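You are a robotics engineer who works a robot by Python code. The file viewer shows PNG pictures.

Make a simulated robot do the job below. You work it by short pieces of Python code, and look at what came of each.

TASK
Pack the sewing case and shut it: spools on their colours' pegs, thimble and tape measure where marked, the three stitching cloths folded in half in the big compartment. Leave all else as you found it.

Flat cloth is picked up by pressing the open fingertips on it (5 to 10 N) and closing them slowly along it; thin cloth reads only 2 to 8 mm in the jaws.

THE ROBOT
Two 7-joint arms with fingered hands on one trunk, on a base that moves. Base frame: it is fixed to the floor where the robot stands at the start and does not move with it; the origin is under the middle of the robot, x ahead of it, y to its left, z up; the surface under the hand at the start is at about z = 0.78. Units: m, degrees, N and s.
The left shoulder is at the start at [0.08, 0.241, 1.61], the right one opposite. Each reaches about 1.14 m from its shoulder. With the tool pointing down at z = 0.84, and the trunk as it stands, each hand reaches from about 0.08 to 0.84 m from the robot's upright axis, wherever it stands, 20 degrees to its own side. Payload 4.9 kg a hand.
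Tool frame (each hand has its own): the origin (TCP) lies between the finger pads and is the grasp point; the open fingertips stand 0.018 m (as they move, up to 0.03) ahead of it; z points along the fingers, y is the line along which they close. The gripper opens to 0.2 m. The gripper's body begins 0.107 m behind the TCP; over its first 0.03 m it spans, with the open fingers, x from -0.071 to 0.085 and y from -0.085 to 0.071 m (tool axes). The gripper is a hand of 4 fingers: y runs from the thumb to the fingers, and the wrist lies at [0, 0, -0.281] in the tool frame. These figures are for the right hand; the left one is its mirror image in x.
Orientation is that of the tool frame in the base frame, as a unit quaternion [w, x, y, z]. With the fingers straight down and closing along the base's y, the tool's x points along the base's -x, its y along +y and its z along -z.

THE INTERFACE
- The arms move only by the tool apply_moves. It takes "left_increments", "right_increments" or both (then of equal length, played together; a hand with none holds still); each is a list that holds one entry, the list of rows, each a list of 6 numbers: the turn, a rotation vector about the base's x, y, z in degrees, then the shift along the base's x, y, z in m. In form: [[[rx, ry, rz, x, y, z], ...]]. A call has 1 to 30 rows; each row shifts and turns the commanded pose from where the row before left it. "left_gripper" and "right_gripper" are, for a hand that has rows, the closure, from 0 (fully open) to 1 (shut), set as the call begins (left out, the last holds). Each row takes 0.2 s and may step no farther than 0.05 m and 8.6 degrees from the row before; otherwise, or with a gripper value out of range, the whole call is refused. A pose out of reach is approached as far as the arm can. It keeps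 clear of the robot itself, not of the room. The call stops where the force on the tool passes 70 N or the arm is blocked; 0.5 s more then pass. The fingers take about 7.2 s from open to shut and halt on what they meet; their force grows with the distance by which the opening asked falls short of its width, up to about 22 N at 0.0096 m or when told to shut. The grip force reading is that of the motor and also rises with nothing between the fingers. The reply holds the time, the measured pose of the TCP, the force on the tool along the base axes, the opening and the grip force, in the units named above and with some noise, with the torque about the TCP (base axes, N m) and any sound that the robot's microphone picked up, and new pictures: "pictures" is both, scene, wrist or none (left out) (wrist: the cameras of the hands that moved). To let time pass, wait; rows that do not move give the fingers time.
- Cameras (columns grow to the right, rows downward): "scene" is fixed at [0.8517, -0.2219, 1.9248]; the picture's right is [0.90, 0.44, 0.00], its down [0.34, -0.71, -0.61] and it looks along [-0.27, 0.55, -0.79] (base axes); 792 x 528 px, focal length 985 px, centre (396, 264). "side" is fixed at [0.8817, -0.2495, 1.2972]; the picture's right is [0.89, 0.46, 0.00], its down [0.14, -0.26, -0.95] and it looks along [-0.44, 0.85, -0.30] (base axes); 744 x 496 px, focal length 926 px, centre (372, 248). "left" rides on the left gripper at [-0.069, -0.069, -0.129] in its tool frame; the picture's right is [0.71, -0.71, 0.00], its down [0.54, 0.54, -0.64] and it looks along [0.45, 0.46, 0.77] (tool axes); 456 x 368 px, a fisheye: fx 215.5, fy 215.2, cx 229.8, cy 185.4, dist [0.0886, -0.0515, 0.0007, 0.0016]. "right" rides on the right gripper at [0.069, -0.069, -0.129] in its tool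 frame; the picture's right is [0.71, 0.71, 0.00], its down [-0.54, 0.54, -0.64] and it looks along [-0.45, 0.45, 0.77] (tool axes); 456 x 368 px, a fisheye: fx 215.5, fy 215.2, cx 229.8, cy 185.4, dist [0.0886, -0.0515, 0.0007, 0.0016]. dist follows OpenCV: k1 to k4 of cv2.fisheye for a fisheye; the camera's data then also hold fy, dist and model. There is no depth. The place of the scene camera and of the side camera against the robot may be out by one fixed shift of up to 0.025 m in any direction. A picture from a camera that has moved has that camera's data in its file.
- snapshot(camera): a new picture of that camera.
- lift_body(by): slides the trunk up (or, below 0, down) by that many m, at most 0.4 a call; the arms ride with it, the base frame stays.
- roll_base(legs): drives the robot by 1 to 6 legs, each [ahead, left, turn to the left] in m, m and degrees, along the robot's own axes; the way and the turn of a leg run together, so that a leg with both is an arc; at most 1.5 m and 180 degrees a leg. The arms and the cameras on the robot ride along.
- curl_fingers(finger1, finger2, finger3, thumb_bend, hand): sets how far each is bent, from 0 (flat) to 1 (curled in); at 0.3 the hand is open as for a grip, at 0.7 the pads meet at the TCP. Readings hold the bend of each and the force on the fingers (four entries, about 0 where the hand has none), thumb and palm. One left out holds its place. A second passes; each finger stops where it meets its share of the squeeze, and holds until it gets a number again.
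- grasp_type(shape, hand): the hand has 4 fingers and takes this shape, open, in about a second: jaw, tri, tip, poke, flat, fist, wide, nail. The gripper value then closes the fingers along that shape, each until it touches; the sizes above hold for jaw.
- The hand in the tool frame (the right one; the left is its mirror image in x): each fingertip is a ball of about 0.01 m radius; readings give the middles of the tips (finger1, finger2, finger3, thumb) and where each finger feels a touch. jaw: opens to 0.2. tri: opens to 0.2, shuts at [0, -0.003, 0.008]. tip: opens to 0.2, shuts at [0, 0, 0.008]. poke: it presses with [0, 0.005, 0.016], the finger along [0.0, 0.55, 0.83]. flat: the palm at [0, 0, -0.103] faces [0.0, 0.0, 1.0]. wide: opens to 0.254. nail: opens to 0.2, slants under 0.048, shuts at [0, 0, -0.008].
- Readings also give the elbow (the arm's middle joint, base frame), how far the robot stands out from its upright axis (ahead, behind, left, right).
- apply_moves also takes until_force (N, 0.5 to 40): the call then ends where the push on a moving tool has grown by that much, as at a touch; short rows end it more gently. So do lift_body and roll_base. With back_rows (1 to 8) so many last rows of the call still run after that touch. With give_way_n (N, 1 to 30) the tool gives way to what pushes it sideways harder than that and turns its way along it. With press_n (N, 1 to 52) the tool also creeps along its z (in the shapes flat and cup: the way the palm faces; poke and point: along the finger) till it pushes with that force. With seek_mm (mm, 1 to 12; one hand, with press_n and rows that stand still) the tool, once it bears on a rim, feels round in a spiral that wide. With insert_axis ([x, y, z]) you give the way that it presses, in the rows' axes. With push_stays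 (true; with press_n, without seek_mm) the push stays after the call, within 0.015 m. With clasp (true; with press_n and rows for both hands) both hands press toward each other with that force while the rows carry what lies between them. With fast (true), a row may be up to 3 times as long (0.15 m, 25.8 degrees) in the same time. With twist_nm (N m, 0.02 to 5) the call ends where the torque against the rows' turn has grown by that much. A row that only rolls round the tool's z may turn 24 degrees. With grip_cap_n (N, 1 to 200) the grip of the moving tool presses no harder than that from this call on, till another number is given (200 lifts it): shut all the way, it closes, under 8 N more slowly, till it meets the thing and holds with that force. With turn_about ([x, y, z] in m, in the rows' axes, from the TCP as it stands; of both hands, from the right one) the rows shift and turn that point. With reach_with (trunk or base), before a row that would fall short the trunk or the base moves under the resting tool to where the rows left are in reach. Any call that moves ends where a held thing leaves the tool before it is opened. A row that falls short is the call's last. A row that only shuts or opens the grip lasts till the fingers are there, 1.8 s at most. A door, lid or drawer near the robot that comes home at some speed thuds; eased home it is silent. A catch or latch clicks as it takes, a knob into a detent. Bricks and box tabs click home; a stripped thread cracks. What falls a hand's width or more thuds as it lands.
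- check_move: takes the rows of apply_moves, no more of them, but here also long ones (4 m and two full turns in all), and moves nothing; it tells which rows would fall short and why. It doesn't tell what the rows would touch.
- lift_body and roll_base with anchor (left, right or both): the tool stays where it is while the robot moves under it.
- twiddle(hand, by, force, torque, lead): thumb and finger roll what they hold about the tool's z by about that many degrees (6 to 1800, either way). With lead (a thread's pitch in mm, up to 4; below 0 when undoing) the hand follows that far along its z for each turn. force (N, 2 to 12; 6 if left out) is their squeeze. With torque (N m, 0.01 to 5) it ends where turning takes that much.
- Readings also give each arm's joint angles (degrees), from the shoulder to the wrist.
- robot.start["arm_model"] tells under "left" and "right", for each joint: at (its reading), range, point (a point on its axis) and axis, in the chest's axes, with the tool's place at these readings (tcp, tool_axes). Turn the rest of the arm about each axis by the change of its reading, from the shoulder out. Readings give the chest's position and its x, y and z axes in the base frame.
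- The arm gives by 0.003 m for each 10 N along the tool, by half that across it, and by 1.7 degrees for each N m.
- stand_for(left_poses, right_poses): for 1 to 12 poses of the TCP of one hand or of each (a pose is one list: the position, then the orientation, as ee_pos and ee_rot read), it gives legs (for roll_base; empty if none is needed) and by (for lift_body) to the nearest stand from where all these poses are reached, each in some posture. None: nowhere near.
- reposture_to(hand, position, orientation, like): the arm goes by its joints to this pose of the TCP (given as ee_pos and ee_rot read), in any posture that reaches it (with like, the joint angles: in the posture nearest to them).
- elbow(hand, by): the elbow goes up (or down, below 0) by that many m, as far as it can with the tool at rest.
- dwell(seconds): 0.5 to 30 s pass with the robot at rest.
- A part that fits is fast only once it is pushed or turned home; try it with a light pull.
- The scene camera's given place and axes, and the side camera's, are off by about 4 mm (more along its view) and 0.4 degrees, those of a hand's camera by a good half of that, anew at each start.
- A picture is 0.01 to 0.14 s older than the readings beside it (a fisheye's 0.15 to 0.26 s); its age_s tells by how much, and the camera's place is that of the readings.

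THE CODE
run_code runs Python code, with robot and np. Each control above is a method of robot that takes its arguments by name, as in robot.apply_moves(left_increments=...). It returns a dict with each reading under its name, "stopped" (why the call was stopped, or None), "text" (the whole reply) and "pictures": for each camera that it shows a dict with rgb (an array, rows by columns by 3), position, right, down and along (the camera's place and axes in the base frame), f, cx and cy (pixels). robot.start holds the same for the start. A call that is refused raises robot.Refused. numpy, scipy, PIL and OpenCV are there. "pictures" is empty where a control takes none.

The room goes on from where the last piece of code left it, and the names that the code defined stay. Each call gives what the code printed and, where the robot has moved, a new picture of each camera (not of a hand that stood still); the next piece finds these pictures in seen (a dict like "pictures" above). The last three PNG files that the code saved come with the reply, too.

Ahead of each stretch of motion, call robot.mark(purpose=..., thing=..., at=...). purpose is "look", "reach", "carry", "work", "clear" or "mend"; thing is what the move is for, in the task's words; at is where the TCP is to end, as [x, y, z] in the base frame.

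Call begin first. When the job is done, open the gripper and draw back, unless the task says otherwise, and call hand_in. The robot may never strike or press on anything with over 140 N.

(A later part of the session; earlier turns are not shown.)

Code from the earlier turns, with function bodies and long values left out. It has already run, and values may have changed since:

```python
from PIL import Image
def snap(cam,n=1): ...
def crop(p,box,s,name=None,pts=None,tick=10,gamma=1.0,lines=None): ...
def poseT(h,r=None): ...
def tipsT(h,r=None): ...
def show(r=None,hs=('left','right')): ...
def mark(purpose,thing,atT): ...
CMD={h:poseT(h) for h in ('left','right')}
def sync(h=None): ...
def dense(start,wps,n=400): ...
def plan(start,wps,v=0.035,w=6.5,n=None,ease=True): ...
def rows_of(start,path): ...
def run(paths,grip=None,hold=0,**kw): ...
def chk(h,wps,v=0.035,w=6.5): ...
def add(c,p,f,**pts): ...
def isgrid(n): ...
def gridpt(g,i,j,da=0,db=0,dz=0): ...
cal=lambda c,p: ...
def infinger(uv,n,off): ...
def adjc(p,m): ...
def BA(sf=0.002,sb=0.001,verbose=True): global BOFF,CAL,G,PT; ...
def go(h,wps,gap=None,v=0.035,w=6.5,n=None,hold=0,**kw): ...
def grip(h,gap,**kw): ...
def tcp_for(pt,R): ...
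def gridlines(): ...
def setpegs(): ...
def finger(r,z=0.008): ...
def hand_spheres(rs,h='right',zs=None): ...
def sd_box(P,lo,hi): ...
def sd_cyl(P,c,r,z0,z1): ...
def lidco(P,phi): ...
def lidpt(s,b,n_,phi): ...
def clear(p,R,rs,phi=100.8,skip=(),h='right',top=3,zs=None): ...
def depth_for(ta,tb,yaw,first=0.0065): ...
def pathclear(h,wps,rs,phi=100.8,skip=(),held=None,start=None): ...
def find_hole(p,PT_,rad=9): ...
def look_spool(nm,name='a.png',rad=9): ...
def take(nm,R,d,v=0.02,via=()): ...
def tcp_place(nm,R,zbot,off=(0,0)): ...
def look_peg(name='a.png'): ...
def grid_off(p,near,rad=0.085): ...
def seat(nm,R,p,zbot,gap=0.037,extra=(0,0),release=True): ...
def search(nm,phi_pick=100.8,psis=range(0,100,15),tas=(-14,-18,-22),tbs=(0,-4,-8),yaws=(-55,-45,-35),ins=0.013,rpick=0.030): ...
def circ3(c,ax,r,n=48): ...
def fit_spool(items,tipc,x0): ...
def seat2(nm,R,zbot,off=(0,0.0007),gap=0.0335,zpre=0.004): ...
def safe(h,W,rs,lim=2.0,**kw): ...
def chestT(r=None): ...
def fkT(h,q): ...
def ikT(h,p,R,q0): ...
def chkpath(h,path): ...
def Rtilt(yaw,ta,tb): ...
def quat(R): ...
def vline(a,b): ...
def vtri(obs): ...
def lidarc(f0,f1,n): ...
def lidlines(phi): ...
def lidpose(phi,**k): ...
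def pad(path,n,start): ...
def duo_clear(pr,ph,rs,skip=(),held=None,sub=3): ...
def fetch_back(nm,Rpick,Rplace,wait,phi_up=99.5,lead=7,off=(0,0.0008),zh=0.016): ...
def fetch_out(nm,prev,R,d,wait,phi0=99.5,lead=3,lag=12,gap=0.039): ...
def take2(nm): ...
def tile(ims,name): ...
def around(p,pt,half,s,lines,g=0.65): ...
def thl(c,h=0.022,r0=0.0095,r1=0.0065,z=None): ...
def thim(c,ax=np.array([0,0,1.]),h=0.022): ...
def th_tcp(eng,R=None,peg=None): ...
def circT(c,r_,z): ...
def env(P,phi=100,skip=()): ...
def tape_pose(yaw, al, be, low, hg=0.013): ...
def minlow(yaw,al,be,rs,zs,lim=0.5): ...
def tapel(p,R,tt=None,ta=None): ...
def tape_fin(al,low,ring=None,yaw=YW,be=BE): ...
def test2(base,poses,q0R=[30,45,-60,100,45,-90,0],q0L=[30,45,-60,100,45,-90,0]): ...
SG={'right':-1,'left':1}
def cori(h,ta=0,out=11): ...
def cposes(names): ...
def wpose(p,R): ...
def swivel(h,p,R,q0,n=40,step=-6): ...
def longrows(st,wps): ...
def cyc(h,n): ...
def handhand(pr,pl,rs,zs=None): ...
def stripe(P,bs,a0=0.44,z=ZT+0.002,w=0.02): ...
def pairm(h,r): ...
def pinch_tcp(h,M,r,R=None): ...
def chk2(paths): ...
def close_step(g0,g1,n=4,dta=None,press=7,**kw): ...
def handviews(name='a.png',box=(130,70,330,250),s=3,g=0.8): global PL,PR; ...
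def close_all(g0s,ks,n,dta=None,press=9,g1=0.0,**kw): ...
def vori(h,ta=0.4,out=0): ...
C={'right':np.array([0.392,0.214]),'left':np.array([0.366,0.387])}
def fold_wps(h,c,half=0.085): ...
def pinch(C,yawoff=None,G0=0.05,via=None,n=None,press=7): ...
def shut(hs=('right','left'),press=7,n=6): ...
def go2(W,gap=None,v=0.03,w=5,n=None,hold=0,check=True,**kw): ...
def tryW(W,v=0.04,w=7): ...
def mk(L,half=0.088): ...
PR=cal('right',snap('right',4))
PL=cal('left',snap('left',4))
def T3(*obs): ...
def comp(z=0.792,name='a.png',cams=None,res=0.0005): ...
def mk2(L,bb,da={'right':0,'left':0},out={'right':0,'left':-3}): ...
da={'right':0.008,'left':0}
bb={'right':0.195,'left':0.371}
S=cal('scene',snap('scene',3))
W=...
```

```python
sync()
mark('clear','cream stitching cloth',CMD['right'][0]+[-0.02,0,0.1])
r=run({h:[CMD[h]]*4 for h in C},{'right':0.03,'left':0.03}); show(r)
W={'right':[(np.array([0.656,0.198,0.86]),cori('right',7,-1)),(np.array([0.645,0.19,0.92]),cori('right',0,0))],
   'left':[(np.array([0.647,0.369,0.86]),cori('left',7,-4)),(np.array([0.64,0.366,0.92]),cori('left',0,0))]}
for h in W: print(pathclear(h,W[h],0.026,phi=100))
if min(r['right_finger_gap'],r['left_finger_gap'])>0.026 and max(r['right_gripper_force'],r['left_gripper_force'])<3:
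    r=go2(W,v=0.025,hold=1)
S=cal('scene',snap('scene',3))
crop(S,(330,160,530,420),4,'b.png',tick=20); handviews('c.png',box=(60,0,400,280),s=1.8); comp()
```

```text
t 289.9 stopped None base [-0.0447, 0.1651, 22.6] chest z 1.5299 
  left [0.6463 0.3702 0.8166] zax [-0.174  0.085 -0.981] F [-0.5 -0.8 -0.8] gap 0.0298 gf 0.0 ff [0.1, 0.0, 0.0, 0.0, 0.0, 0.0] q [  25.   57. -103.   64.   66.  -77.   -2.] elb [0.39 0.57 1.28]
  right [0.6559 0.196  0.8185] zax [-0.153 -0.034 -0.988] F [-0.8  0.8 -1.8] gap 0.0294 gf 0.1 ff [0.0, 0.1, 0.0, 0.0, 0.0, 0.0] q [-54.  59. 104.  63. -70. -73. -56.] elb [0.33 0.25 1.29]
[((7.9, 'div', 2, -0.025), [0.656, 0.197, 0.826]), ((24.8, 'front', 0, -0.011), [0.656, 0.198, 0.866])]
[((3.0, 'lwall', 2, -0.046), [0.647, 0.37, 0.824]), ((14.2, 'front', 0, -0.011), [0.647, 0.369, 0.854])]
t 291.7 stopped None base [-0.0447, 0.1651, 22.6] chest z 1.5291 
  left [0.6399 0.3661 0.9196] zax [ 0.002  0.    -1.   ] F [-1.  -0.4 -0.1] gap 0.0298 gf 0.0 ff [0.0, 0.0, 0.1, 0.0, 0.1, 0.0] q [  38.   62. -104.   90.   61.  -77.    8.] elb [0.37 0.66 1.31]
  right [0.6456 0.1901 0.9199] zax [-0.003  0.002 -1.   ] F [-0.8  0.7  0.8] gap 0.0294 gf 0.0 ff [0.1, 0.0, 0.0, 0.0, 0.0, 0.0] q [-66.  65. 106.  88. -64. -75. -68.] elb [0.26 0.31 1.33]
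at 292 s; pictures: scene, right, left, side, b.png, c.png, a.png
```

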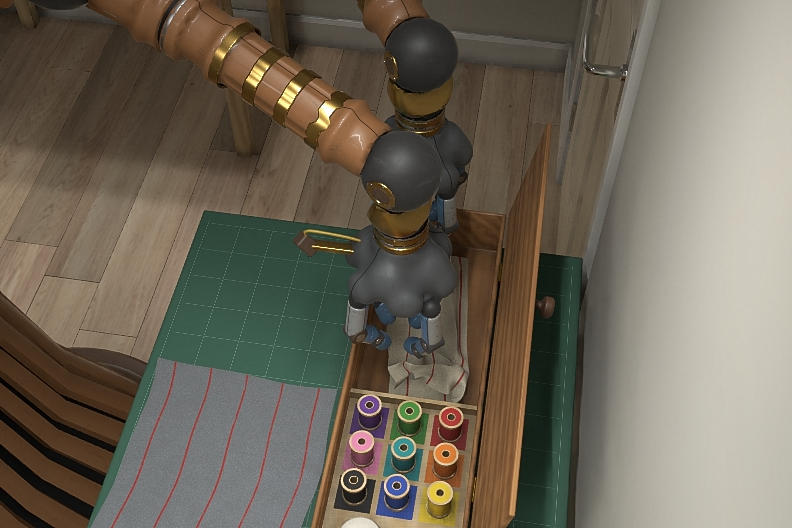

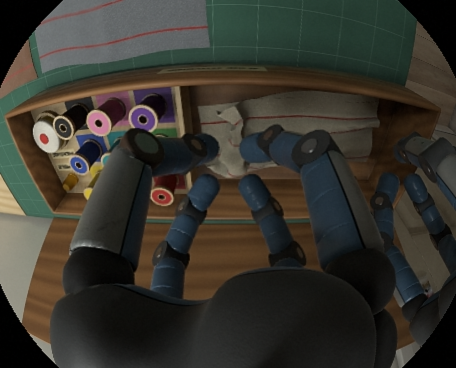

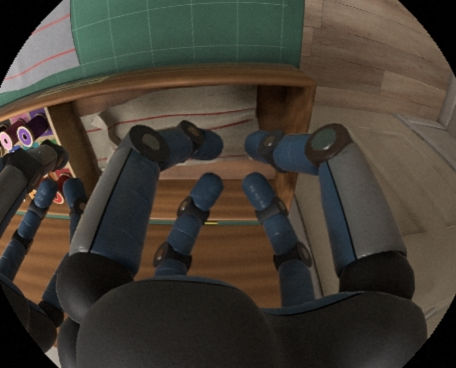

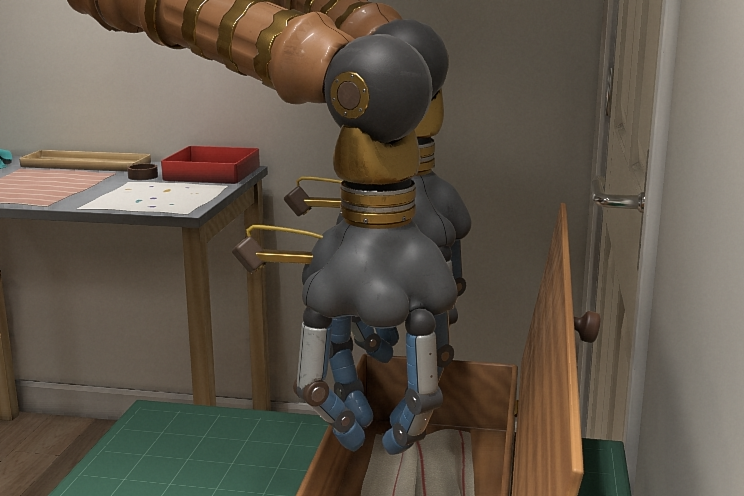

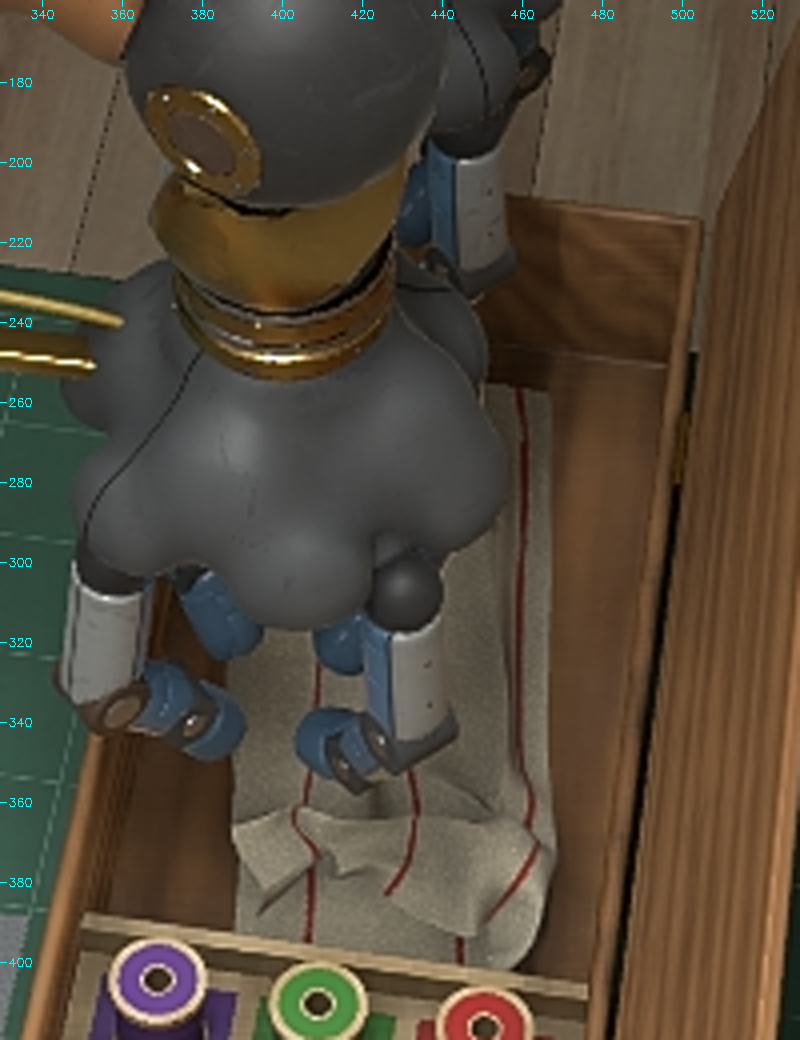

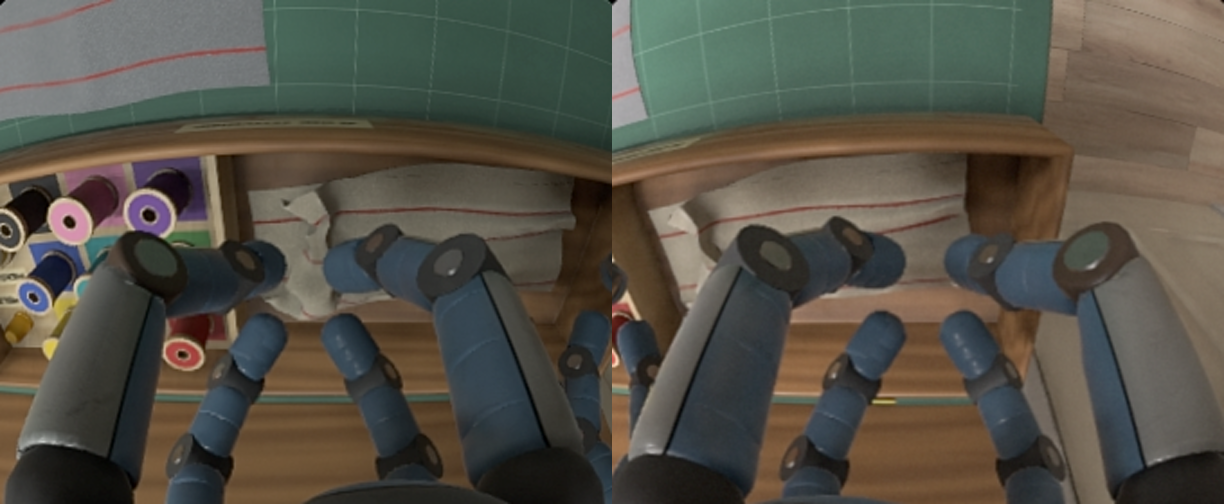

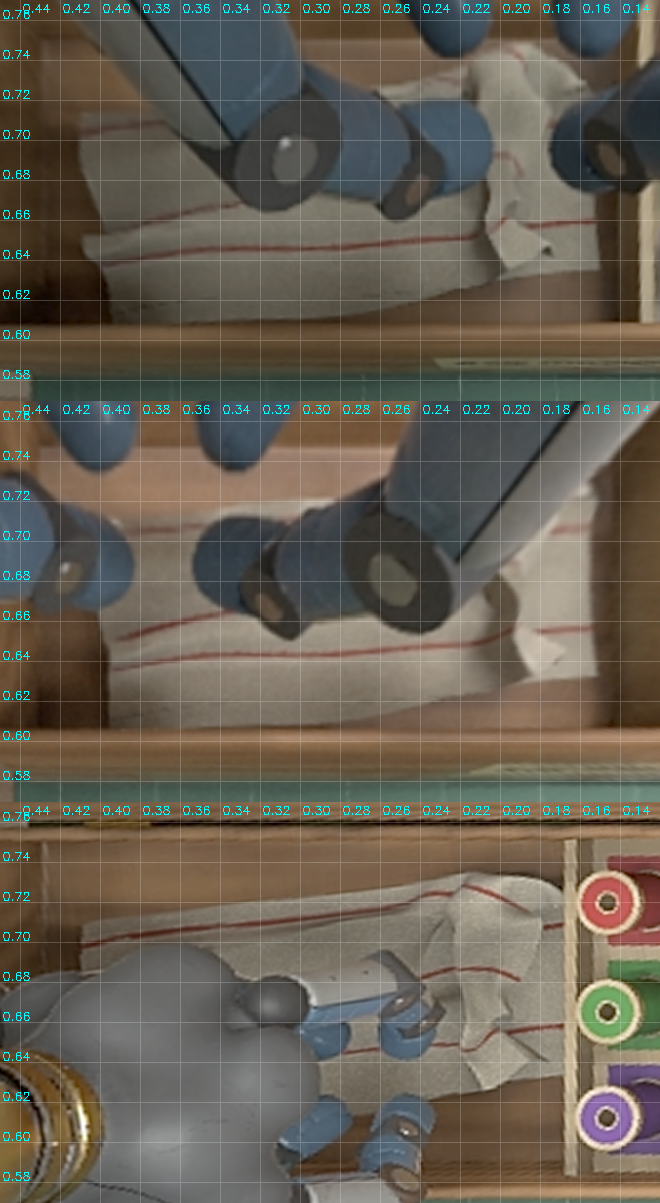

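```python
D_=cal('side',snap('side',8)); PR=cal('right',snap('right',8)); PL=cal('left',snap('left',8))
crop(D_,(340,400,520,496),6,'a.png',tick=20,gamma=0.8)
a=crop(PR,(180,75,400,195),5,tick=20,gamma=0.65); b=crop(PL,(65,70,285,190),5,tick=20,gamma=0.8)
Image.fromarray(np.vstack([a,b])).save('b.png')
```

```text
at 292 s; pictures: a.png, b.png
```

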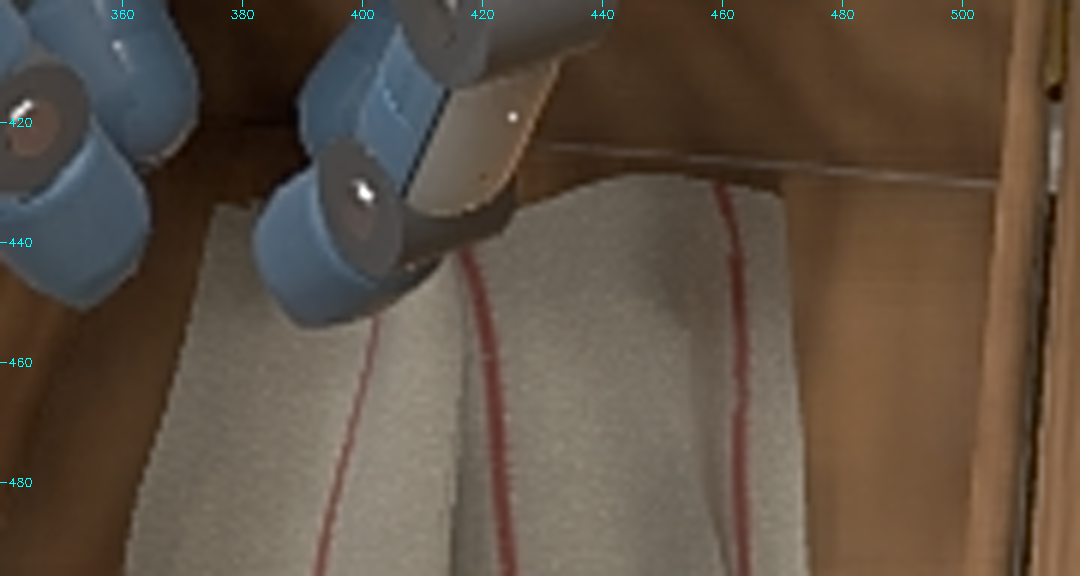

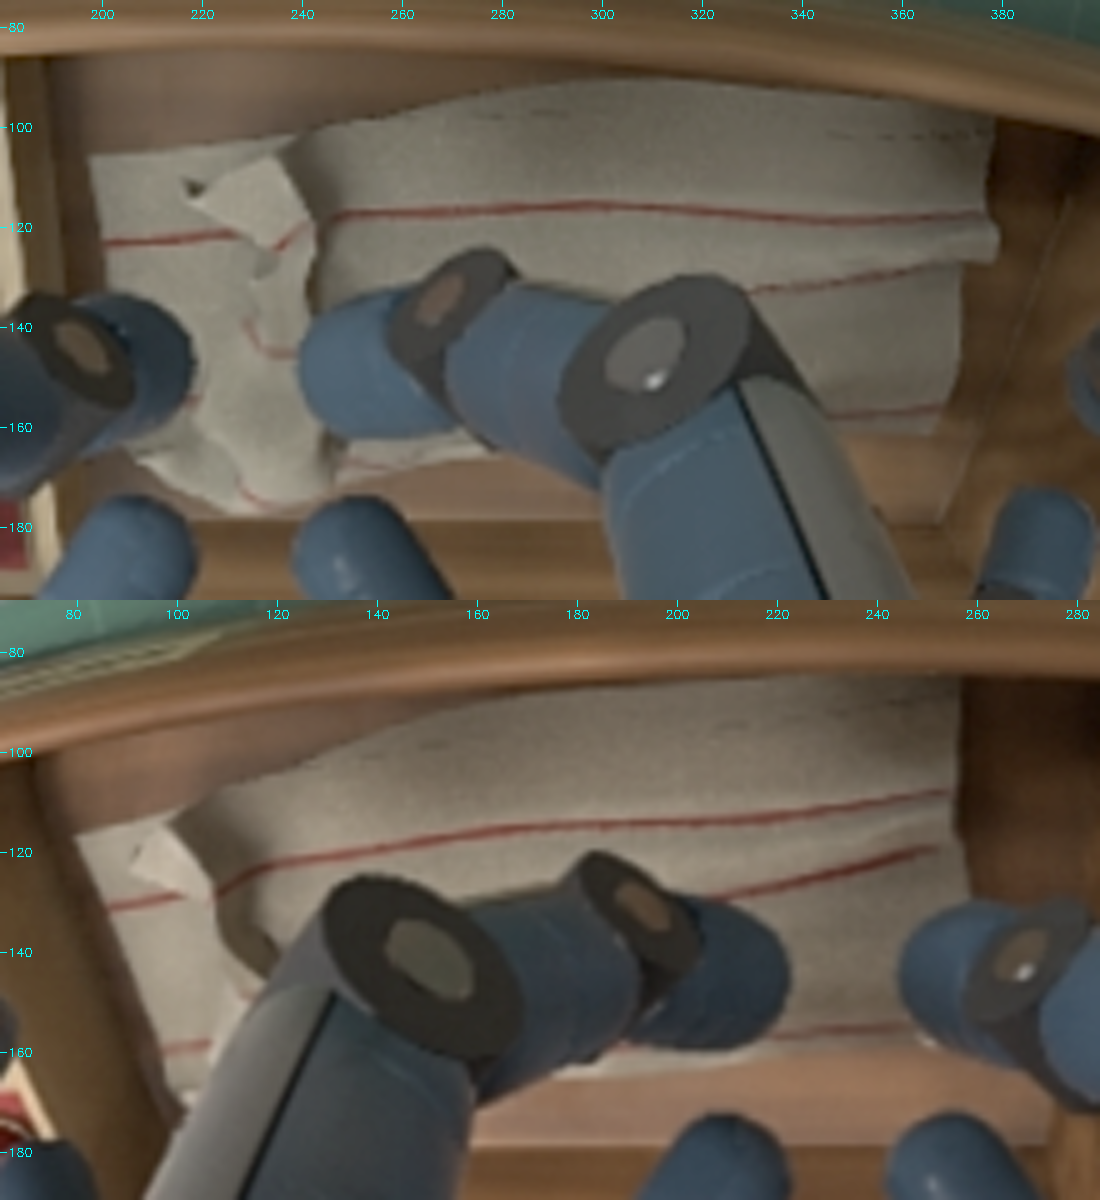

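```python
st={'right':np.array([0.664,0.217]),'left':np.array([0.655,0.350])}; en={'right':np.array([0.671,0.208]),'left':np.array([0.664,0.357])}
for h in st: print(clear([*st[h],0.808],vori(h,0.5),0.028,100,h=h),clear([*en[h],0.808],vori(h,0.5),0.044,100,h=h))
print(handhand([(np.array([*st['right'],0.81]),vori('right'))],[(np.array([*st['left'],0.81]),vori('left'))],[0.028]*4),handhand([(np.array([*en['right'],0.81]),vori('right'))],[(np.array([*en['left'],0.81]),vori('left'))],[0.044]*4))
W={h:[(np.array([*st[h],0.87]),vori(h,0.5)),(np.array([*st[h],0.811]),vori(h,0.5))] for h in st}
print(tryW(W))
```

```text
[(-0.7, 'floor', 1, 0.008), (6.3, 'table', 1, 0.008), (12.7, 'front', 0, -0.047)] [(-0.8, 'floor', 1, 0.008), (4.1, 'div', 2, -0.034), (6.2, 'table', 1, 0.008)]
[(-0.7, 'floor', 1, 0.008), (3.7, 'front', 0, -0.047), (6.3, 'table', 1, 0.008)] [(-0.8, 'floor', 1, 0.008), (3.5, 'lwall', 2, -0.05), (4.9, 'front', 0, -0.05)]
-3.9 11.5
(5, 'every row is in reach')
at 292 s; pictures: scene, side
```

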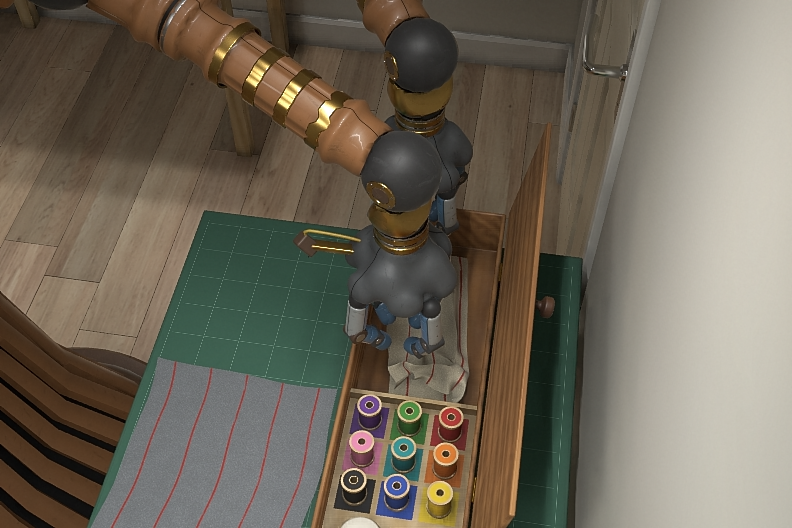

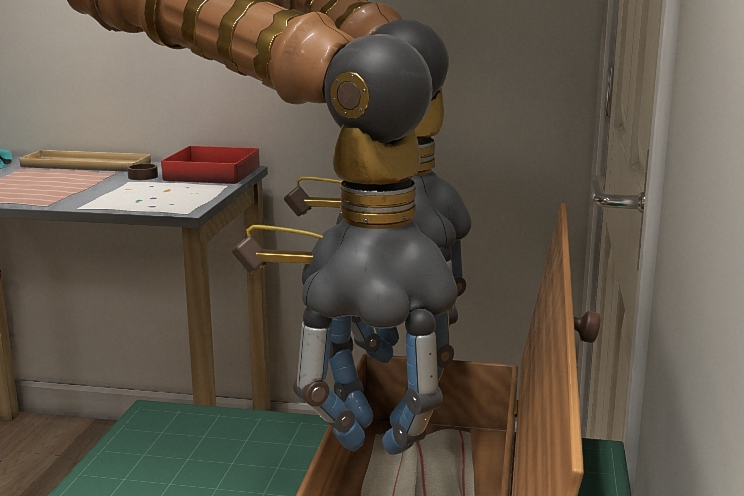

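```python
st={'right':np.array([0.664,0.212]),'left':np.array([0.655,0.358])}; en={'right':np.array([0.671,0.208]),'left':np.array([0.664,0.357])}
print(handhand([(np.array([*st['right'],0.81]),vori('right'))],[(np.array([*st['left'],0.81]),vori('left'))],[0.028]*4))
mark('work','cream stitching cloth',[*en['right'],0.808])
W={h:[(np.array([*st[h],0.87]),vori(h,0.5)),(np.array([*st[h],0.813]),vori(h,0.5))] for h in st}
r=go2(W,gap=0.036,v=0.022)
r=run({h:[CMD[h]]*3 for h in st},press_n=4); show(r)
for h in st: print(np.round(tipsT(h),4).tolist())
handviews('c.png',box=(100,50,360,250),s=2.4)
```

```text
8.8
t 293.5 stopped None base [-0.0447, 0.1651, 22.6] chest z 1.5303 
  left [0.6547 0.3578 0.8129] zax [-0.006 -0.001 -1.   ] F [1.3 0.8 0.1] gap 0.0353 gf 0.0 ff [0.0, 0.0, 0.0, 0.0, 0.1, 0.0] q [  31.   56. -106.   73.   60.  -68.    2.] elb [0.37 0.61 1.27]
  right [0.6641 0.2118 0.8132] zax [-0.008 -0.005 -1.   ] F [-2.4 -1.7  0.9] gap 0.0349 gf 0.1 ff [0.0, 0.0, 0.0, 0.1, 0.1, 0.1] q [-60.  58. 106.  69. -63. -66. -58.] elb [0.29 0.26 1.28]
t 294.5 stopped None base [-0.0447, 0.1651, 22.6] chest z 1.5303 
  left [0.6544 0.358  0.8092] zax [-0.004 -0.001 -1.   ] F [ 0.9  1.8 -0.8] gap 0.0353 gf 0.0 ff [0.1, 0.1, 0.0, 0.1, 0.1, 0.0] q [  31.   56. -106.   73.   59.  -68.    2.] elb [0.37 0.61 1.27]
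  right [0.6636 0.212  0.8102] zax [-0.007 -0.003 -1.   ] F [-2.1 -0.1 -0.4] gap 0.0353 gf 0.0 ff [0.1, 0.0, 0.1, 0.1, 0.0, 0.0] q [-60.  58. 106.  68. -63. -66. -58.] elb [0.29 0.26 1.28]
[[0.6452, 0.2314, 0.8021], [0.6834, 0.2312, 0.8028], [0.6833, 0.1925, 0.8018], [0.6437, 0.1923, 0.8024]]
[[0.6354, 0.3394, 0.8014], [0.6746, 0.3382, 0.8012], [0.6736, 0.3766, 0.8007], [0.634, 0.3771, 0.8016]]
at 294 s; pictures: scene, right, left, side, c.png
```

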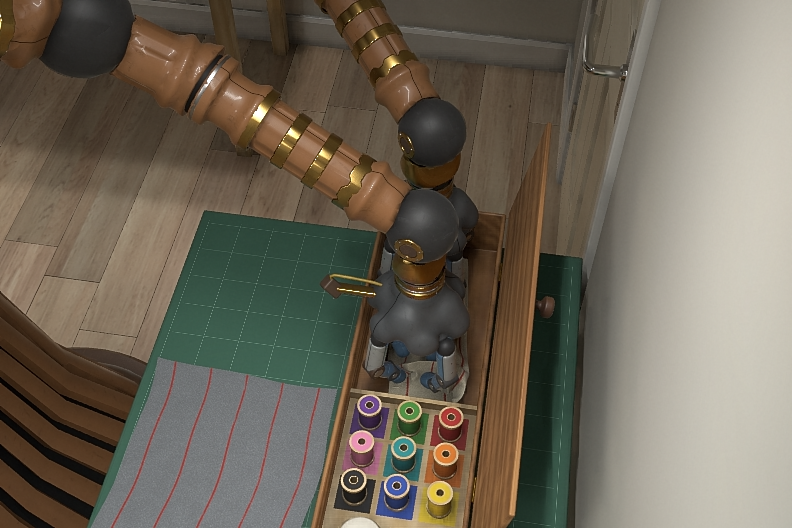

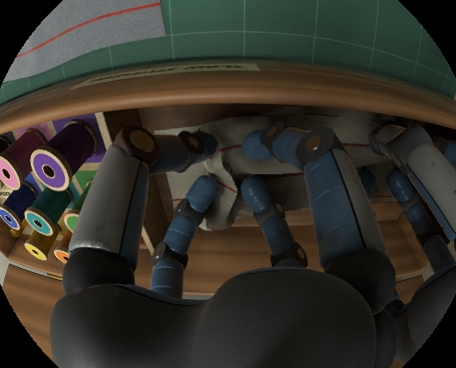

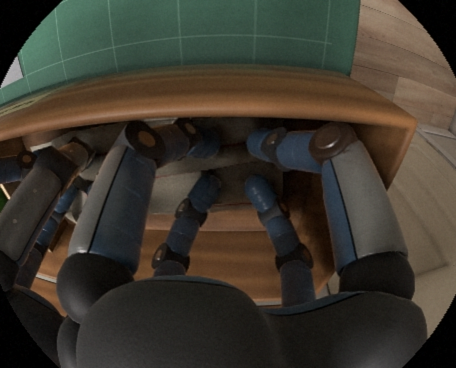

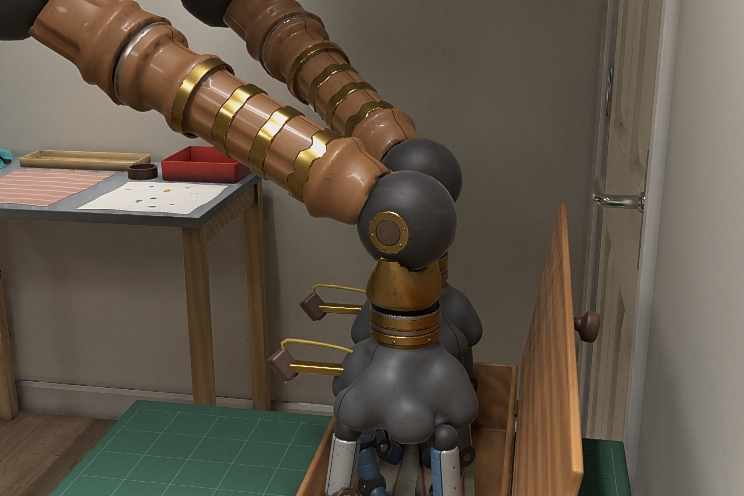

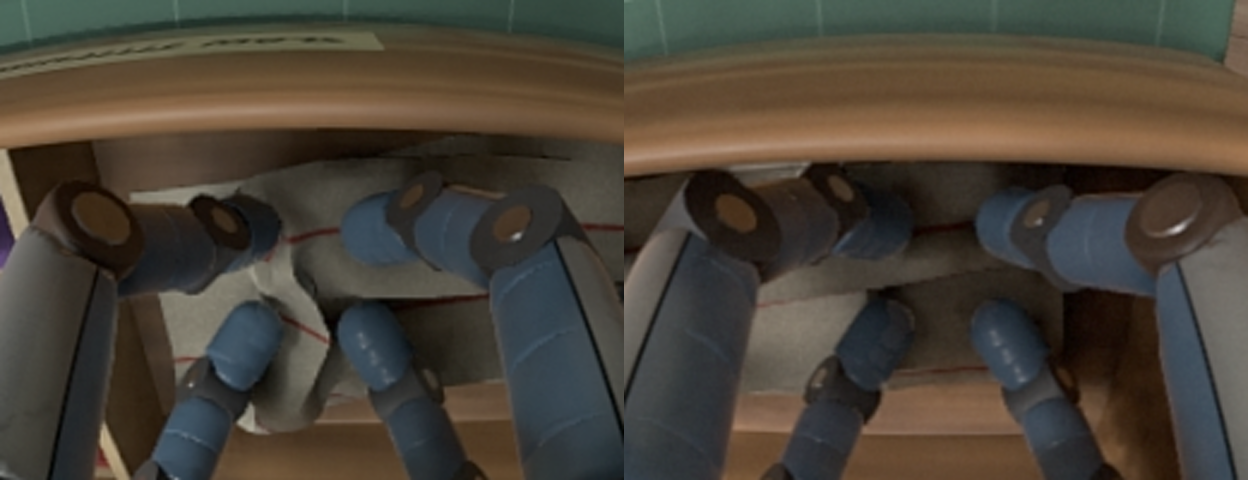

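```python
r=run({h:[CMD[h]]*4 for h in st},press_n=4.5); show(r)
paths={}
for h in st:
    p,R=CMD[h]; d=np.array([*(en[h]-st[h]),0]); paths[h]=[(p+d*min((i+1)/2,1),R) for i in range(5)]
r=run(paths,{h:0.067 for h in st},press_n=4.5); show(r)
for h in st: print(np.round(tipsT(h),4).tolist())
handviews('c.png',box=(100,50,360,250),s=2.4)
```

```text
t 295.4 stopped None base [-0.0447, 0.1651, 22.6] chest z 1.5304 
  left [0.6547 0.3581 0.8081] zax [-0.006  0.    -1.   ] F [0.5 1.5 4.2] gap 0.0365 gf 0.0 ff [0.0, 0.1, 0.0, 0.1, 0.0, 0.1] q [  31.   56. -106.   72.   60.  -68.    2.] elb [0.37 0.6  1.27]
  right [0.6639 0.2119 0.8086] zax [-0.008 -0.005 -1.   ] F [-3.1  0.2  5.9] gap 0.0367 gf 0.1 ff [0.1, 0.0, 0.0, 0.1, 0.0, 0.1] q [-59.  58. 106.  68. -63. -66. -58.] elb [0.3  0.26 1.28]
t 297.2 stopped None base [-0.0447, 0.1651, 22.6] chest z 1.5302 
  left [0.6635 0.3575 0.8051] zax [-0.006 -0.001 -1.   ] F [ 0.8 -0.2 -1.3] gap 0.0527 gf 4.9 ff [0.0, 0.0, 0.0, 0.1, 0.1, 0.1] q [  30.   56. -105.   70.   60.  -67.    1.] elb [0.37 0.6  1.27]
  right [0.6701 0.2081 0.8067] zax [-0.008 -0.002 -1.   ] F [-1.6  0.2  0. ] gap 0.051 gf 4.6 ff [0.0, 0.0, 0.1, 0.0, 0.0, 0.1] q [-58.  57. 105.  67. -63. -66. -58.] elb [0.3  0.26 1.28]
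[[0.6551, 0.2238, 0.8051], [0.684, 0.2229, 0.8055], [0.6853, 0.193, 0.8047], [0.6493, 0.1877, 0.8023]]
[[0.6471, 0.3413, 0.8029], [0.6778, 0.3421, 0.8029], [0.6791, 0.373, 0.8032], [0.6436, 0.3775, 0.802]]
at 298 s; pictures: scene, right, left, side, c.png
```

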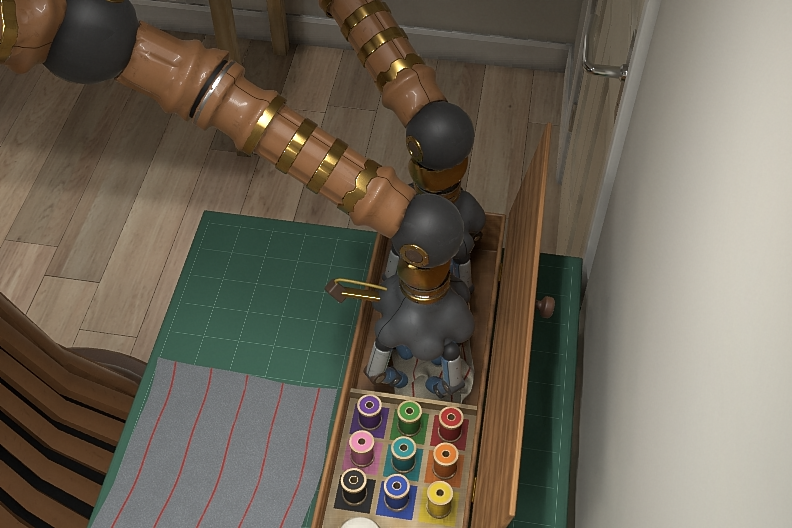

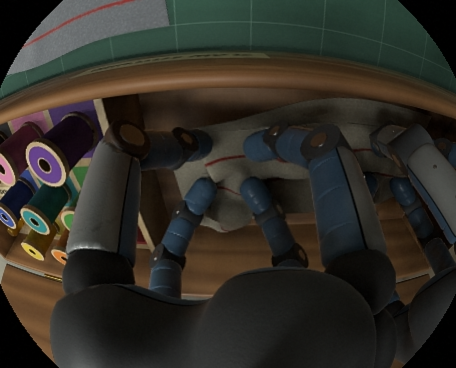

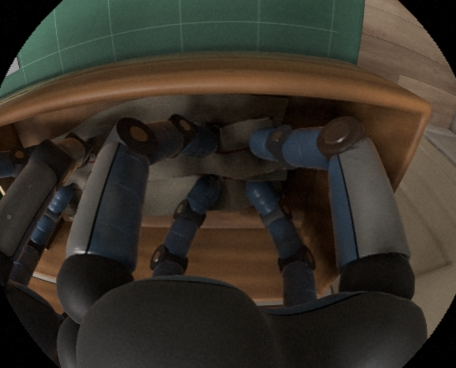

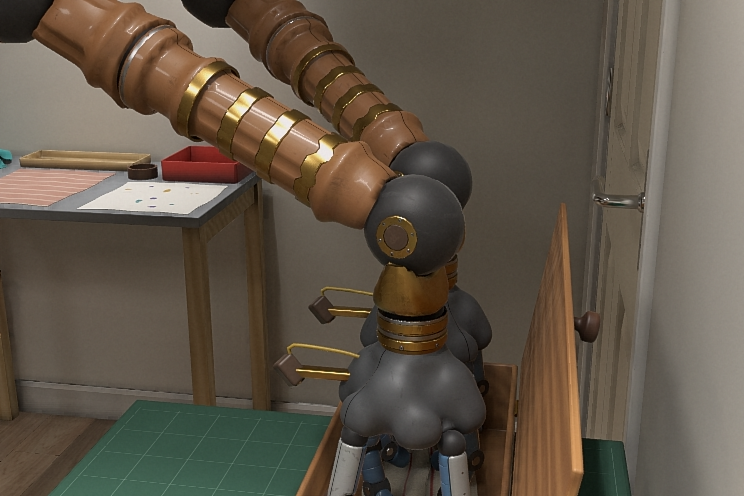

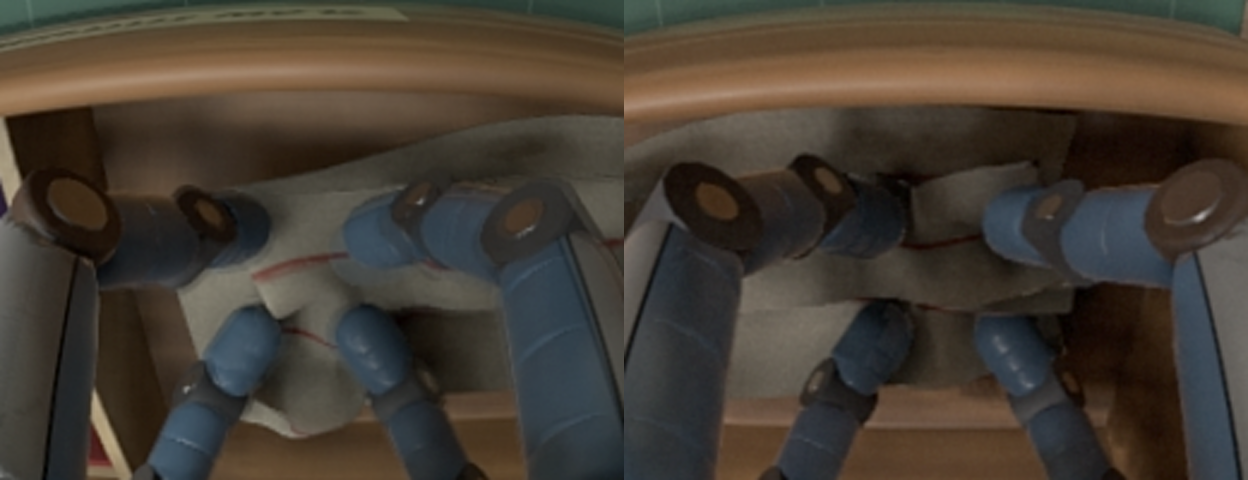

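```python
sync()
mark('clear','cream stitching cloth',CMD['right'][0]+[0,0,0.1])
W={h:[(CMD[h][0]+[0,0,0.03],CMD[h][1]),(CMD[h][0]+[-0.005,SG[h]*0.004,0.105],CMD[h][1])] for h in st}
r=go2(W,gap=0.04,v=0.025,hold=1)
S=cal('scene',snap('scene',6)); D_=cal('side',snap('side',6)); PR=cal('right',snap('right',6)); PL=cal('left',snap('left',6))
crop(S,(350,230,510,410),5,'b.png',tick=20,gamma=0.8)
a=crop(PR,(170,75,390,200),5,tick=20,gamma=0.65); b=crop(PL,(75,70,295,195),5,tick=20,gamma=0.8)
Image.fromarray(np.vstack([a,b])).save('c.png'); comp()
```

```text
t 298.9 stopped stopped in row 3 (left hand): the held thing left the tool; the commanded pose is now the measured one base [-0.0447, 0.1651, 22.6] chest z 1.5302 
  left [0.6628 0.3575 0.8542] zax [-0.005 -0.003 -1.   ] F [-0.2  0.5 -0.3] gap 0.0399 gf 0.1 ff [0.0, 0.1, 0.1, 0.0, 0.0, 0.0] q [  32.   58. -104.   78.   60.  -72.    3.] elb [0.37 0.62 1.29]
  right [0.6703 0.2081 0.8563] zax [-0.008 -0.002 -1.   ] F [-0.9 -0.5 -0.3] gap 0.0391 gf 0.2 ff [0.0, 0.0, 0.1, 0.0, 0.1, 0.0] q [-61.  60. 105.  74. -64. -70. -61.] elb [0.29 0.28 1.3 ]
at 299 s; pictures: scene, right, left, side, b.png, c.png, a.png
```

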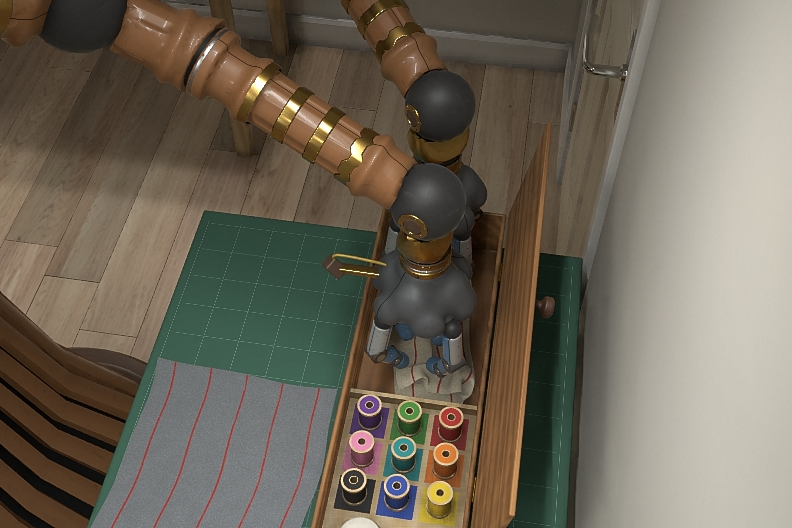

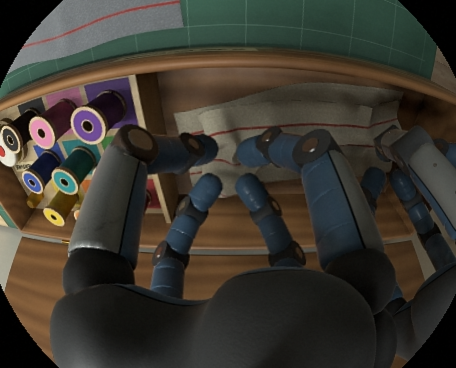

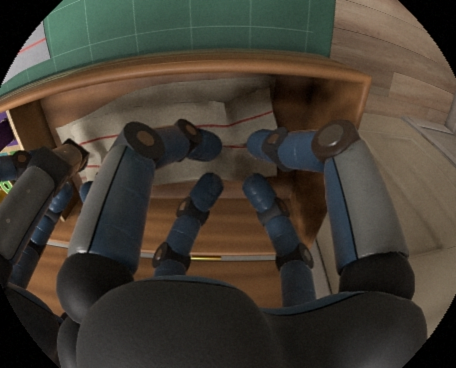

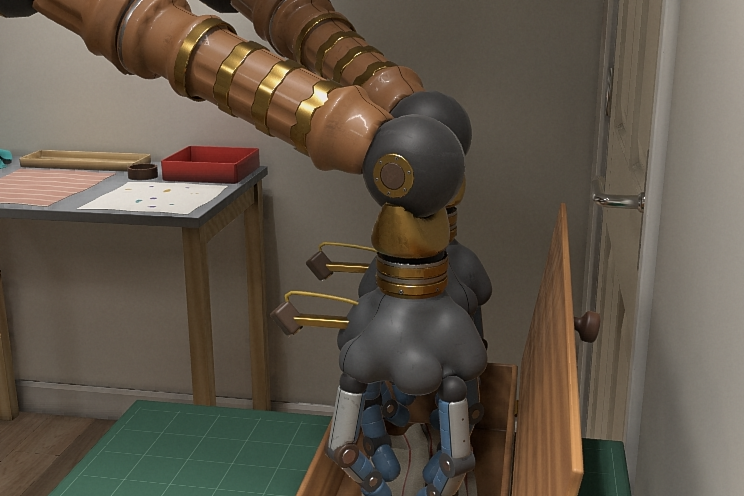

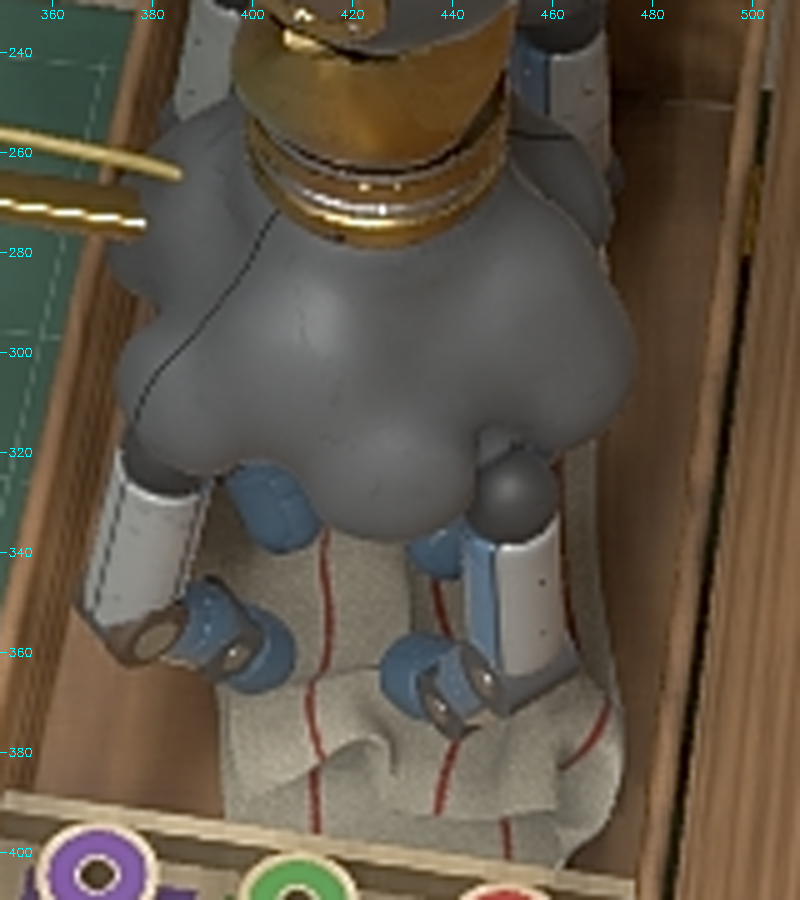

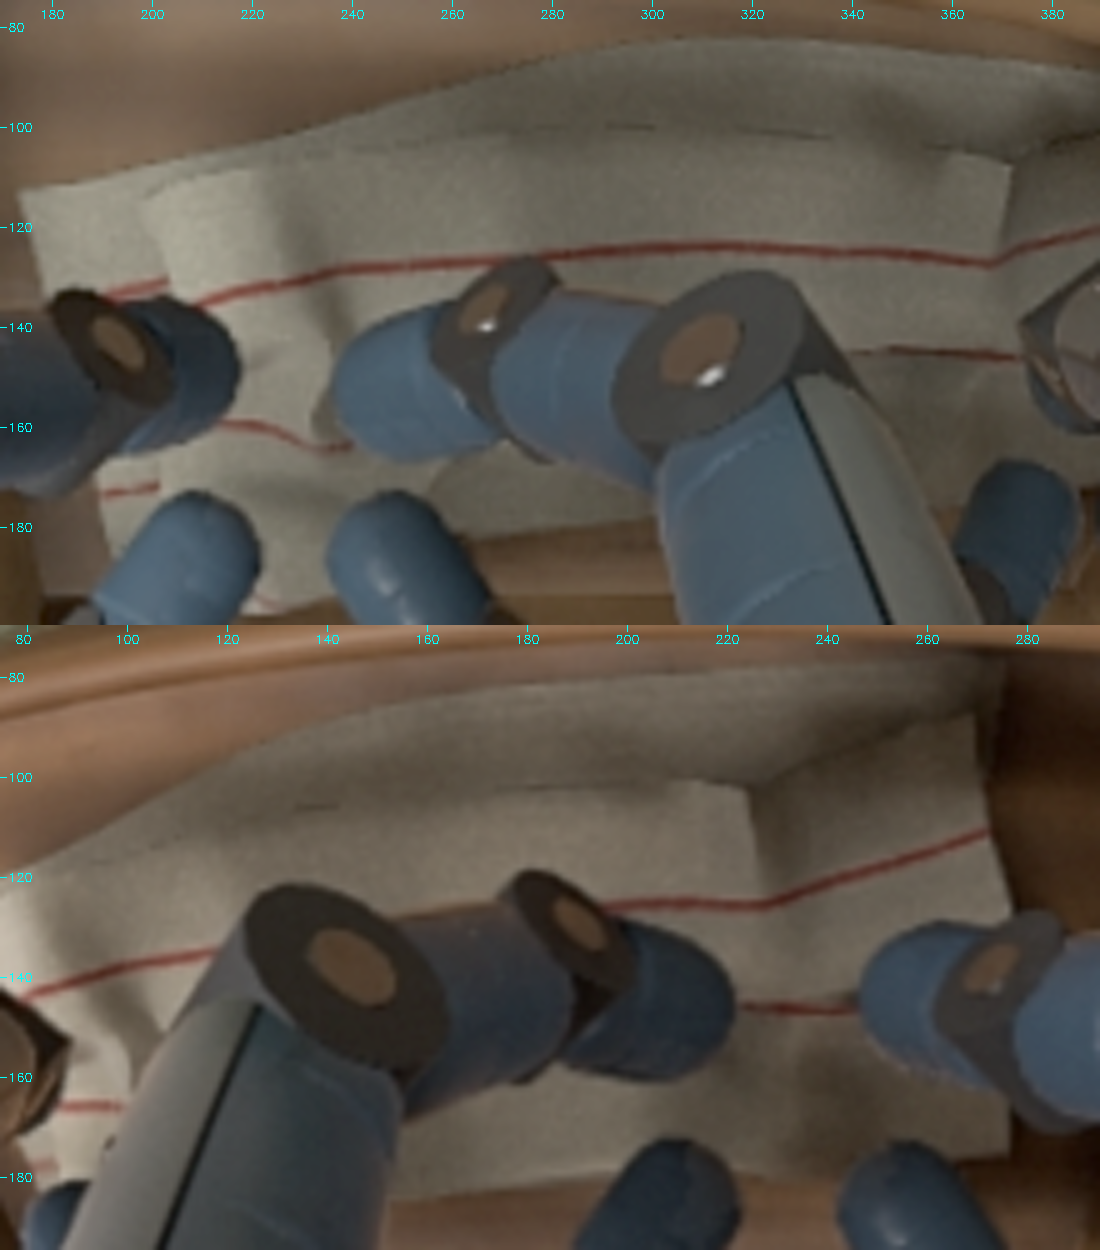

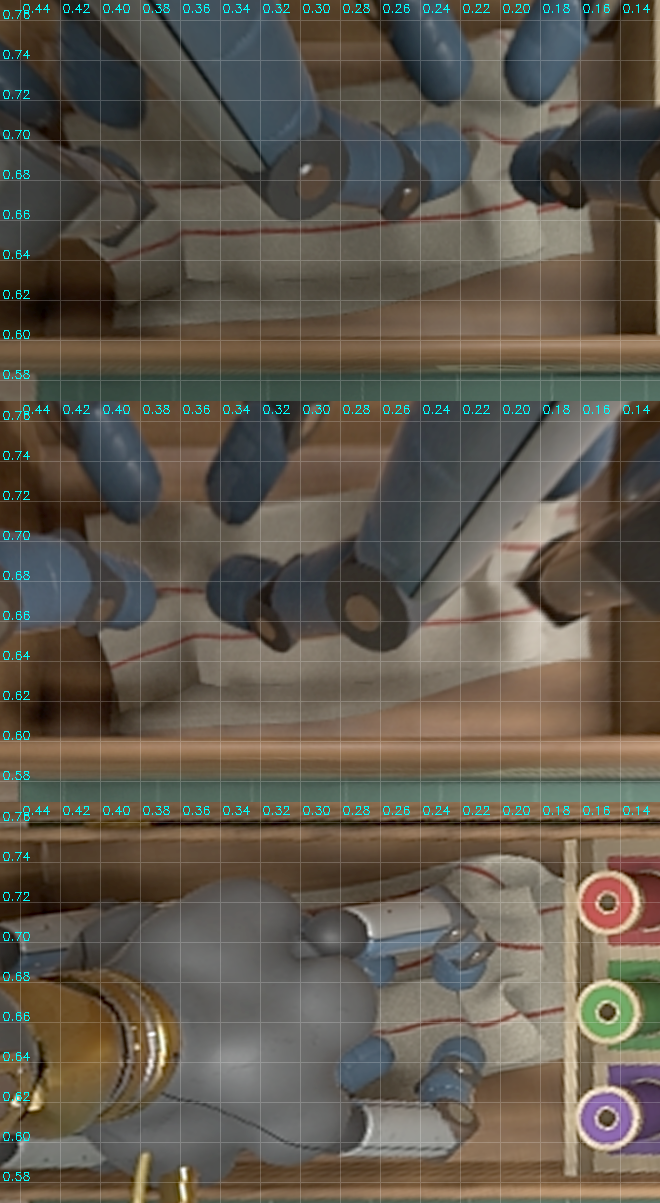

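```python
C={'right':np.array([0.340,-0.033]),'left':np.array([0.346,0.143])}
sync()
W={h:[(CMD[h][0]+[-0.008,SG[h]*0.008,0.06],CMD[h][1]),(np.array([0.54,0.24+SG[h]*0.088,0.935]),vori(h,0)),(np.array([*(C[h]+[0.03,0.02]),0.88]),vori(h,0.2)),(np.array([*C[h],0.84]),vori(h,0.2))] for h in C}
for h in W: print(pathclear(h,W[h],0.033,phi=100))
print(tryW(W))
BC=0.287
L=[(0.46,0.97,-10,1),(0.55,1.08,-18,2),(0.62,1.118,-20,2),(0.64,1.06,-15,1),(0.603,0.995,-10,0),(0.722,0.865,-28,0),(0.65,0.83,9,-2)]
W2={h:W[h]+[(np.array([*C[h],0.80]),vori(h)),(np.array([*(C[h]+[0.04,0.02]),0.88]),vori(h))]+[(np.array([a,[0.14,0.24,BC,BC,BC,BC,BC][i]+SG[h]*0.088,z]),cori(h,ta,o)) for i,(a,z,ta,o) in enumerate(L)] for h in C}
print(robot.check_move(**{h+'_increments':[longrows(CMD[h],W2[h])] for h in C})['text'].split('\n')[0])
```

```text
[((31.7, 'front', 3, -0.011), [0.67, 0.208, 0.864]), ((35.4, 'lid', 1, -0.047), [0.669, 0.206, 0.88]), ((38.4, 'table', 1, 0.008), [0.34, -0.033, 0.84])]
[((22.0, 'lwall', 2, -0.011), [0.663, 0.359, 0.862]), ((38.4, 'table', 1, 0.008), [0.346, 0.143, 0.84]), ((41.1, 'front', 3, 0.008), [0.625, 0.359, 0.926])]
(14, 'every row is in reach')
every row is in reach
at 299 s; pictures: scene, side
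```

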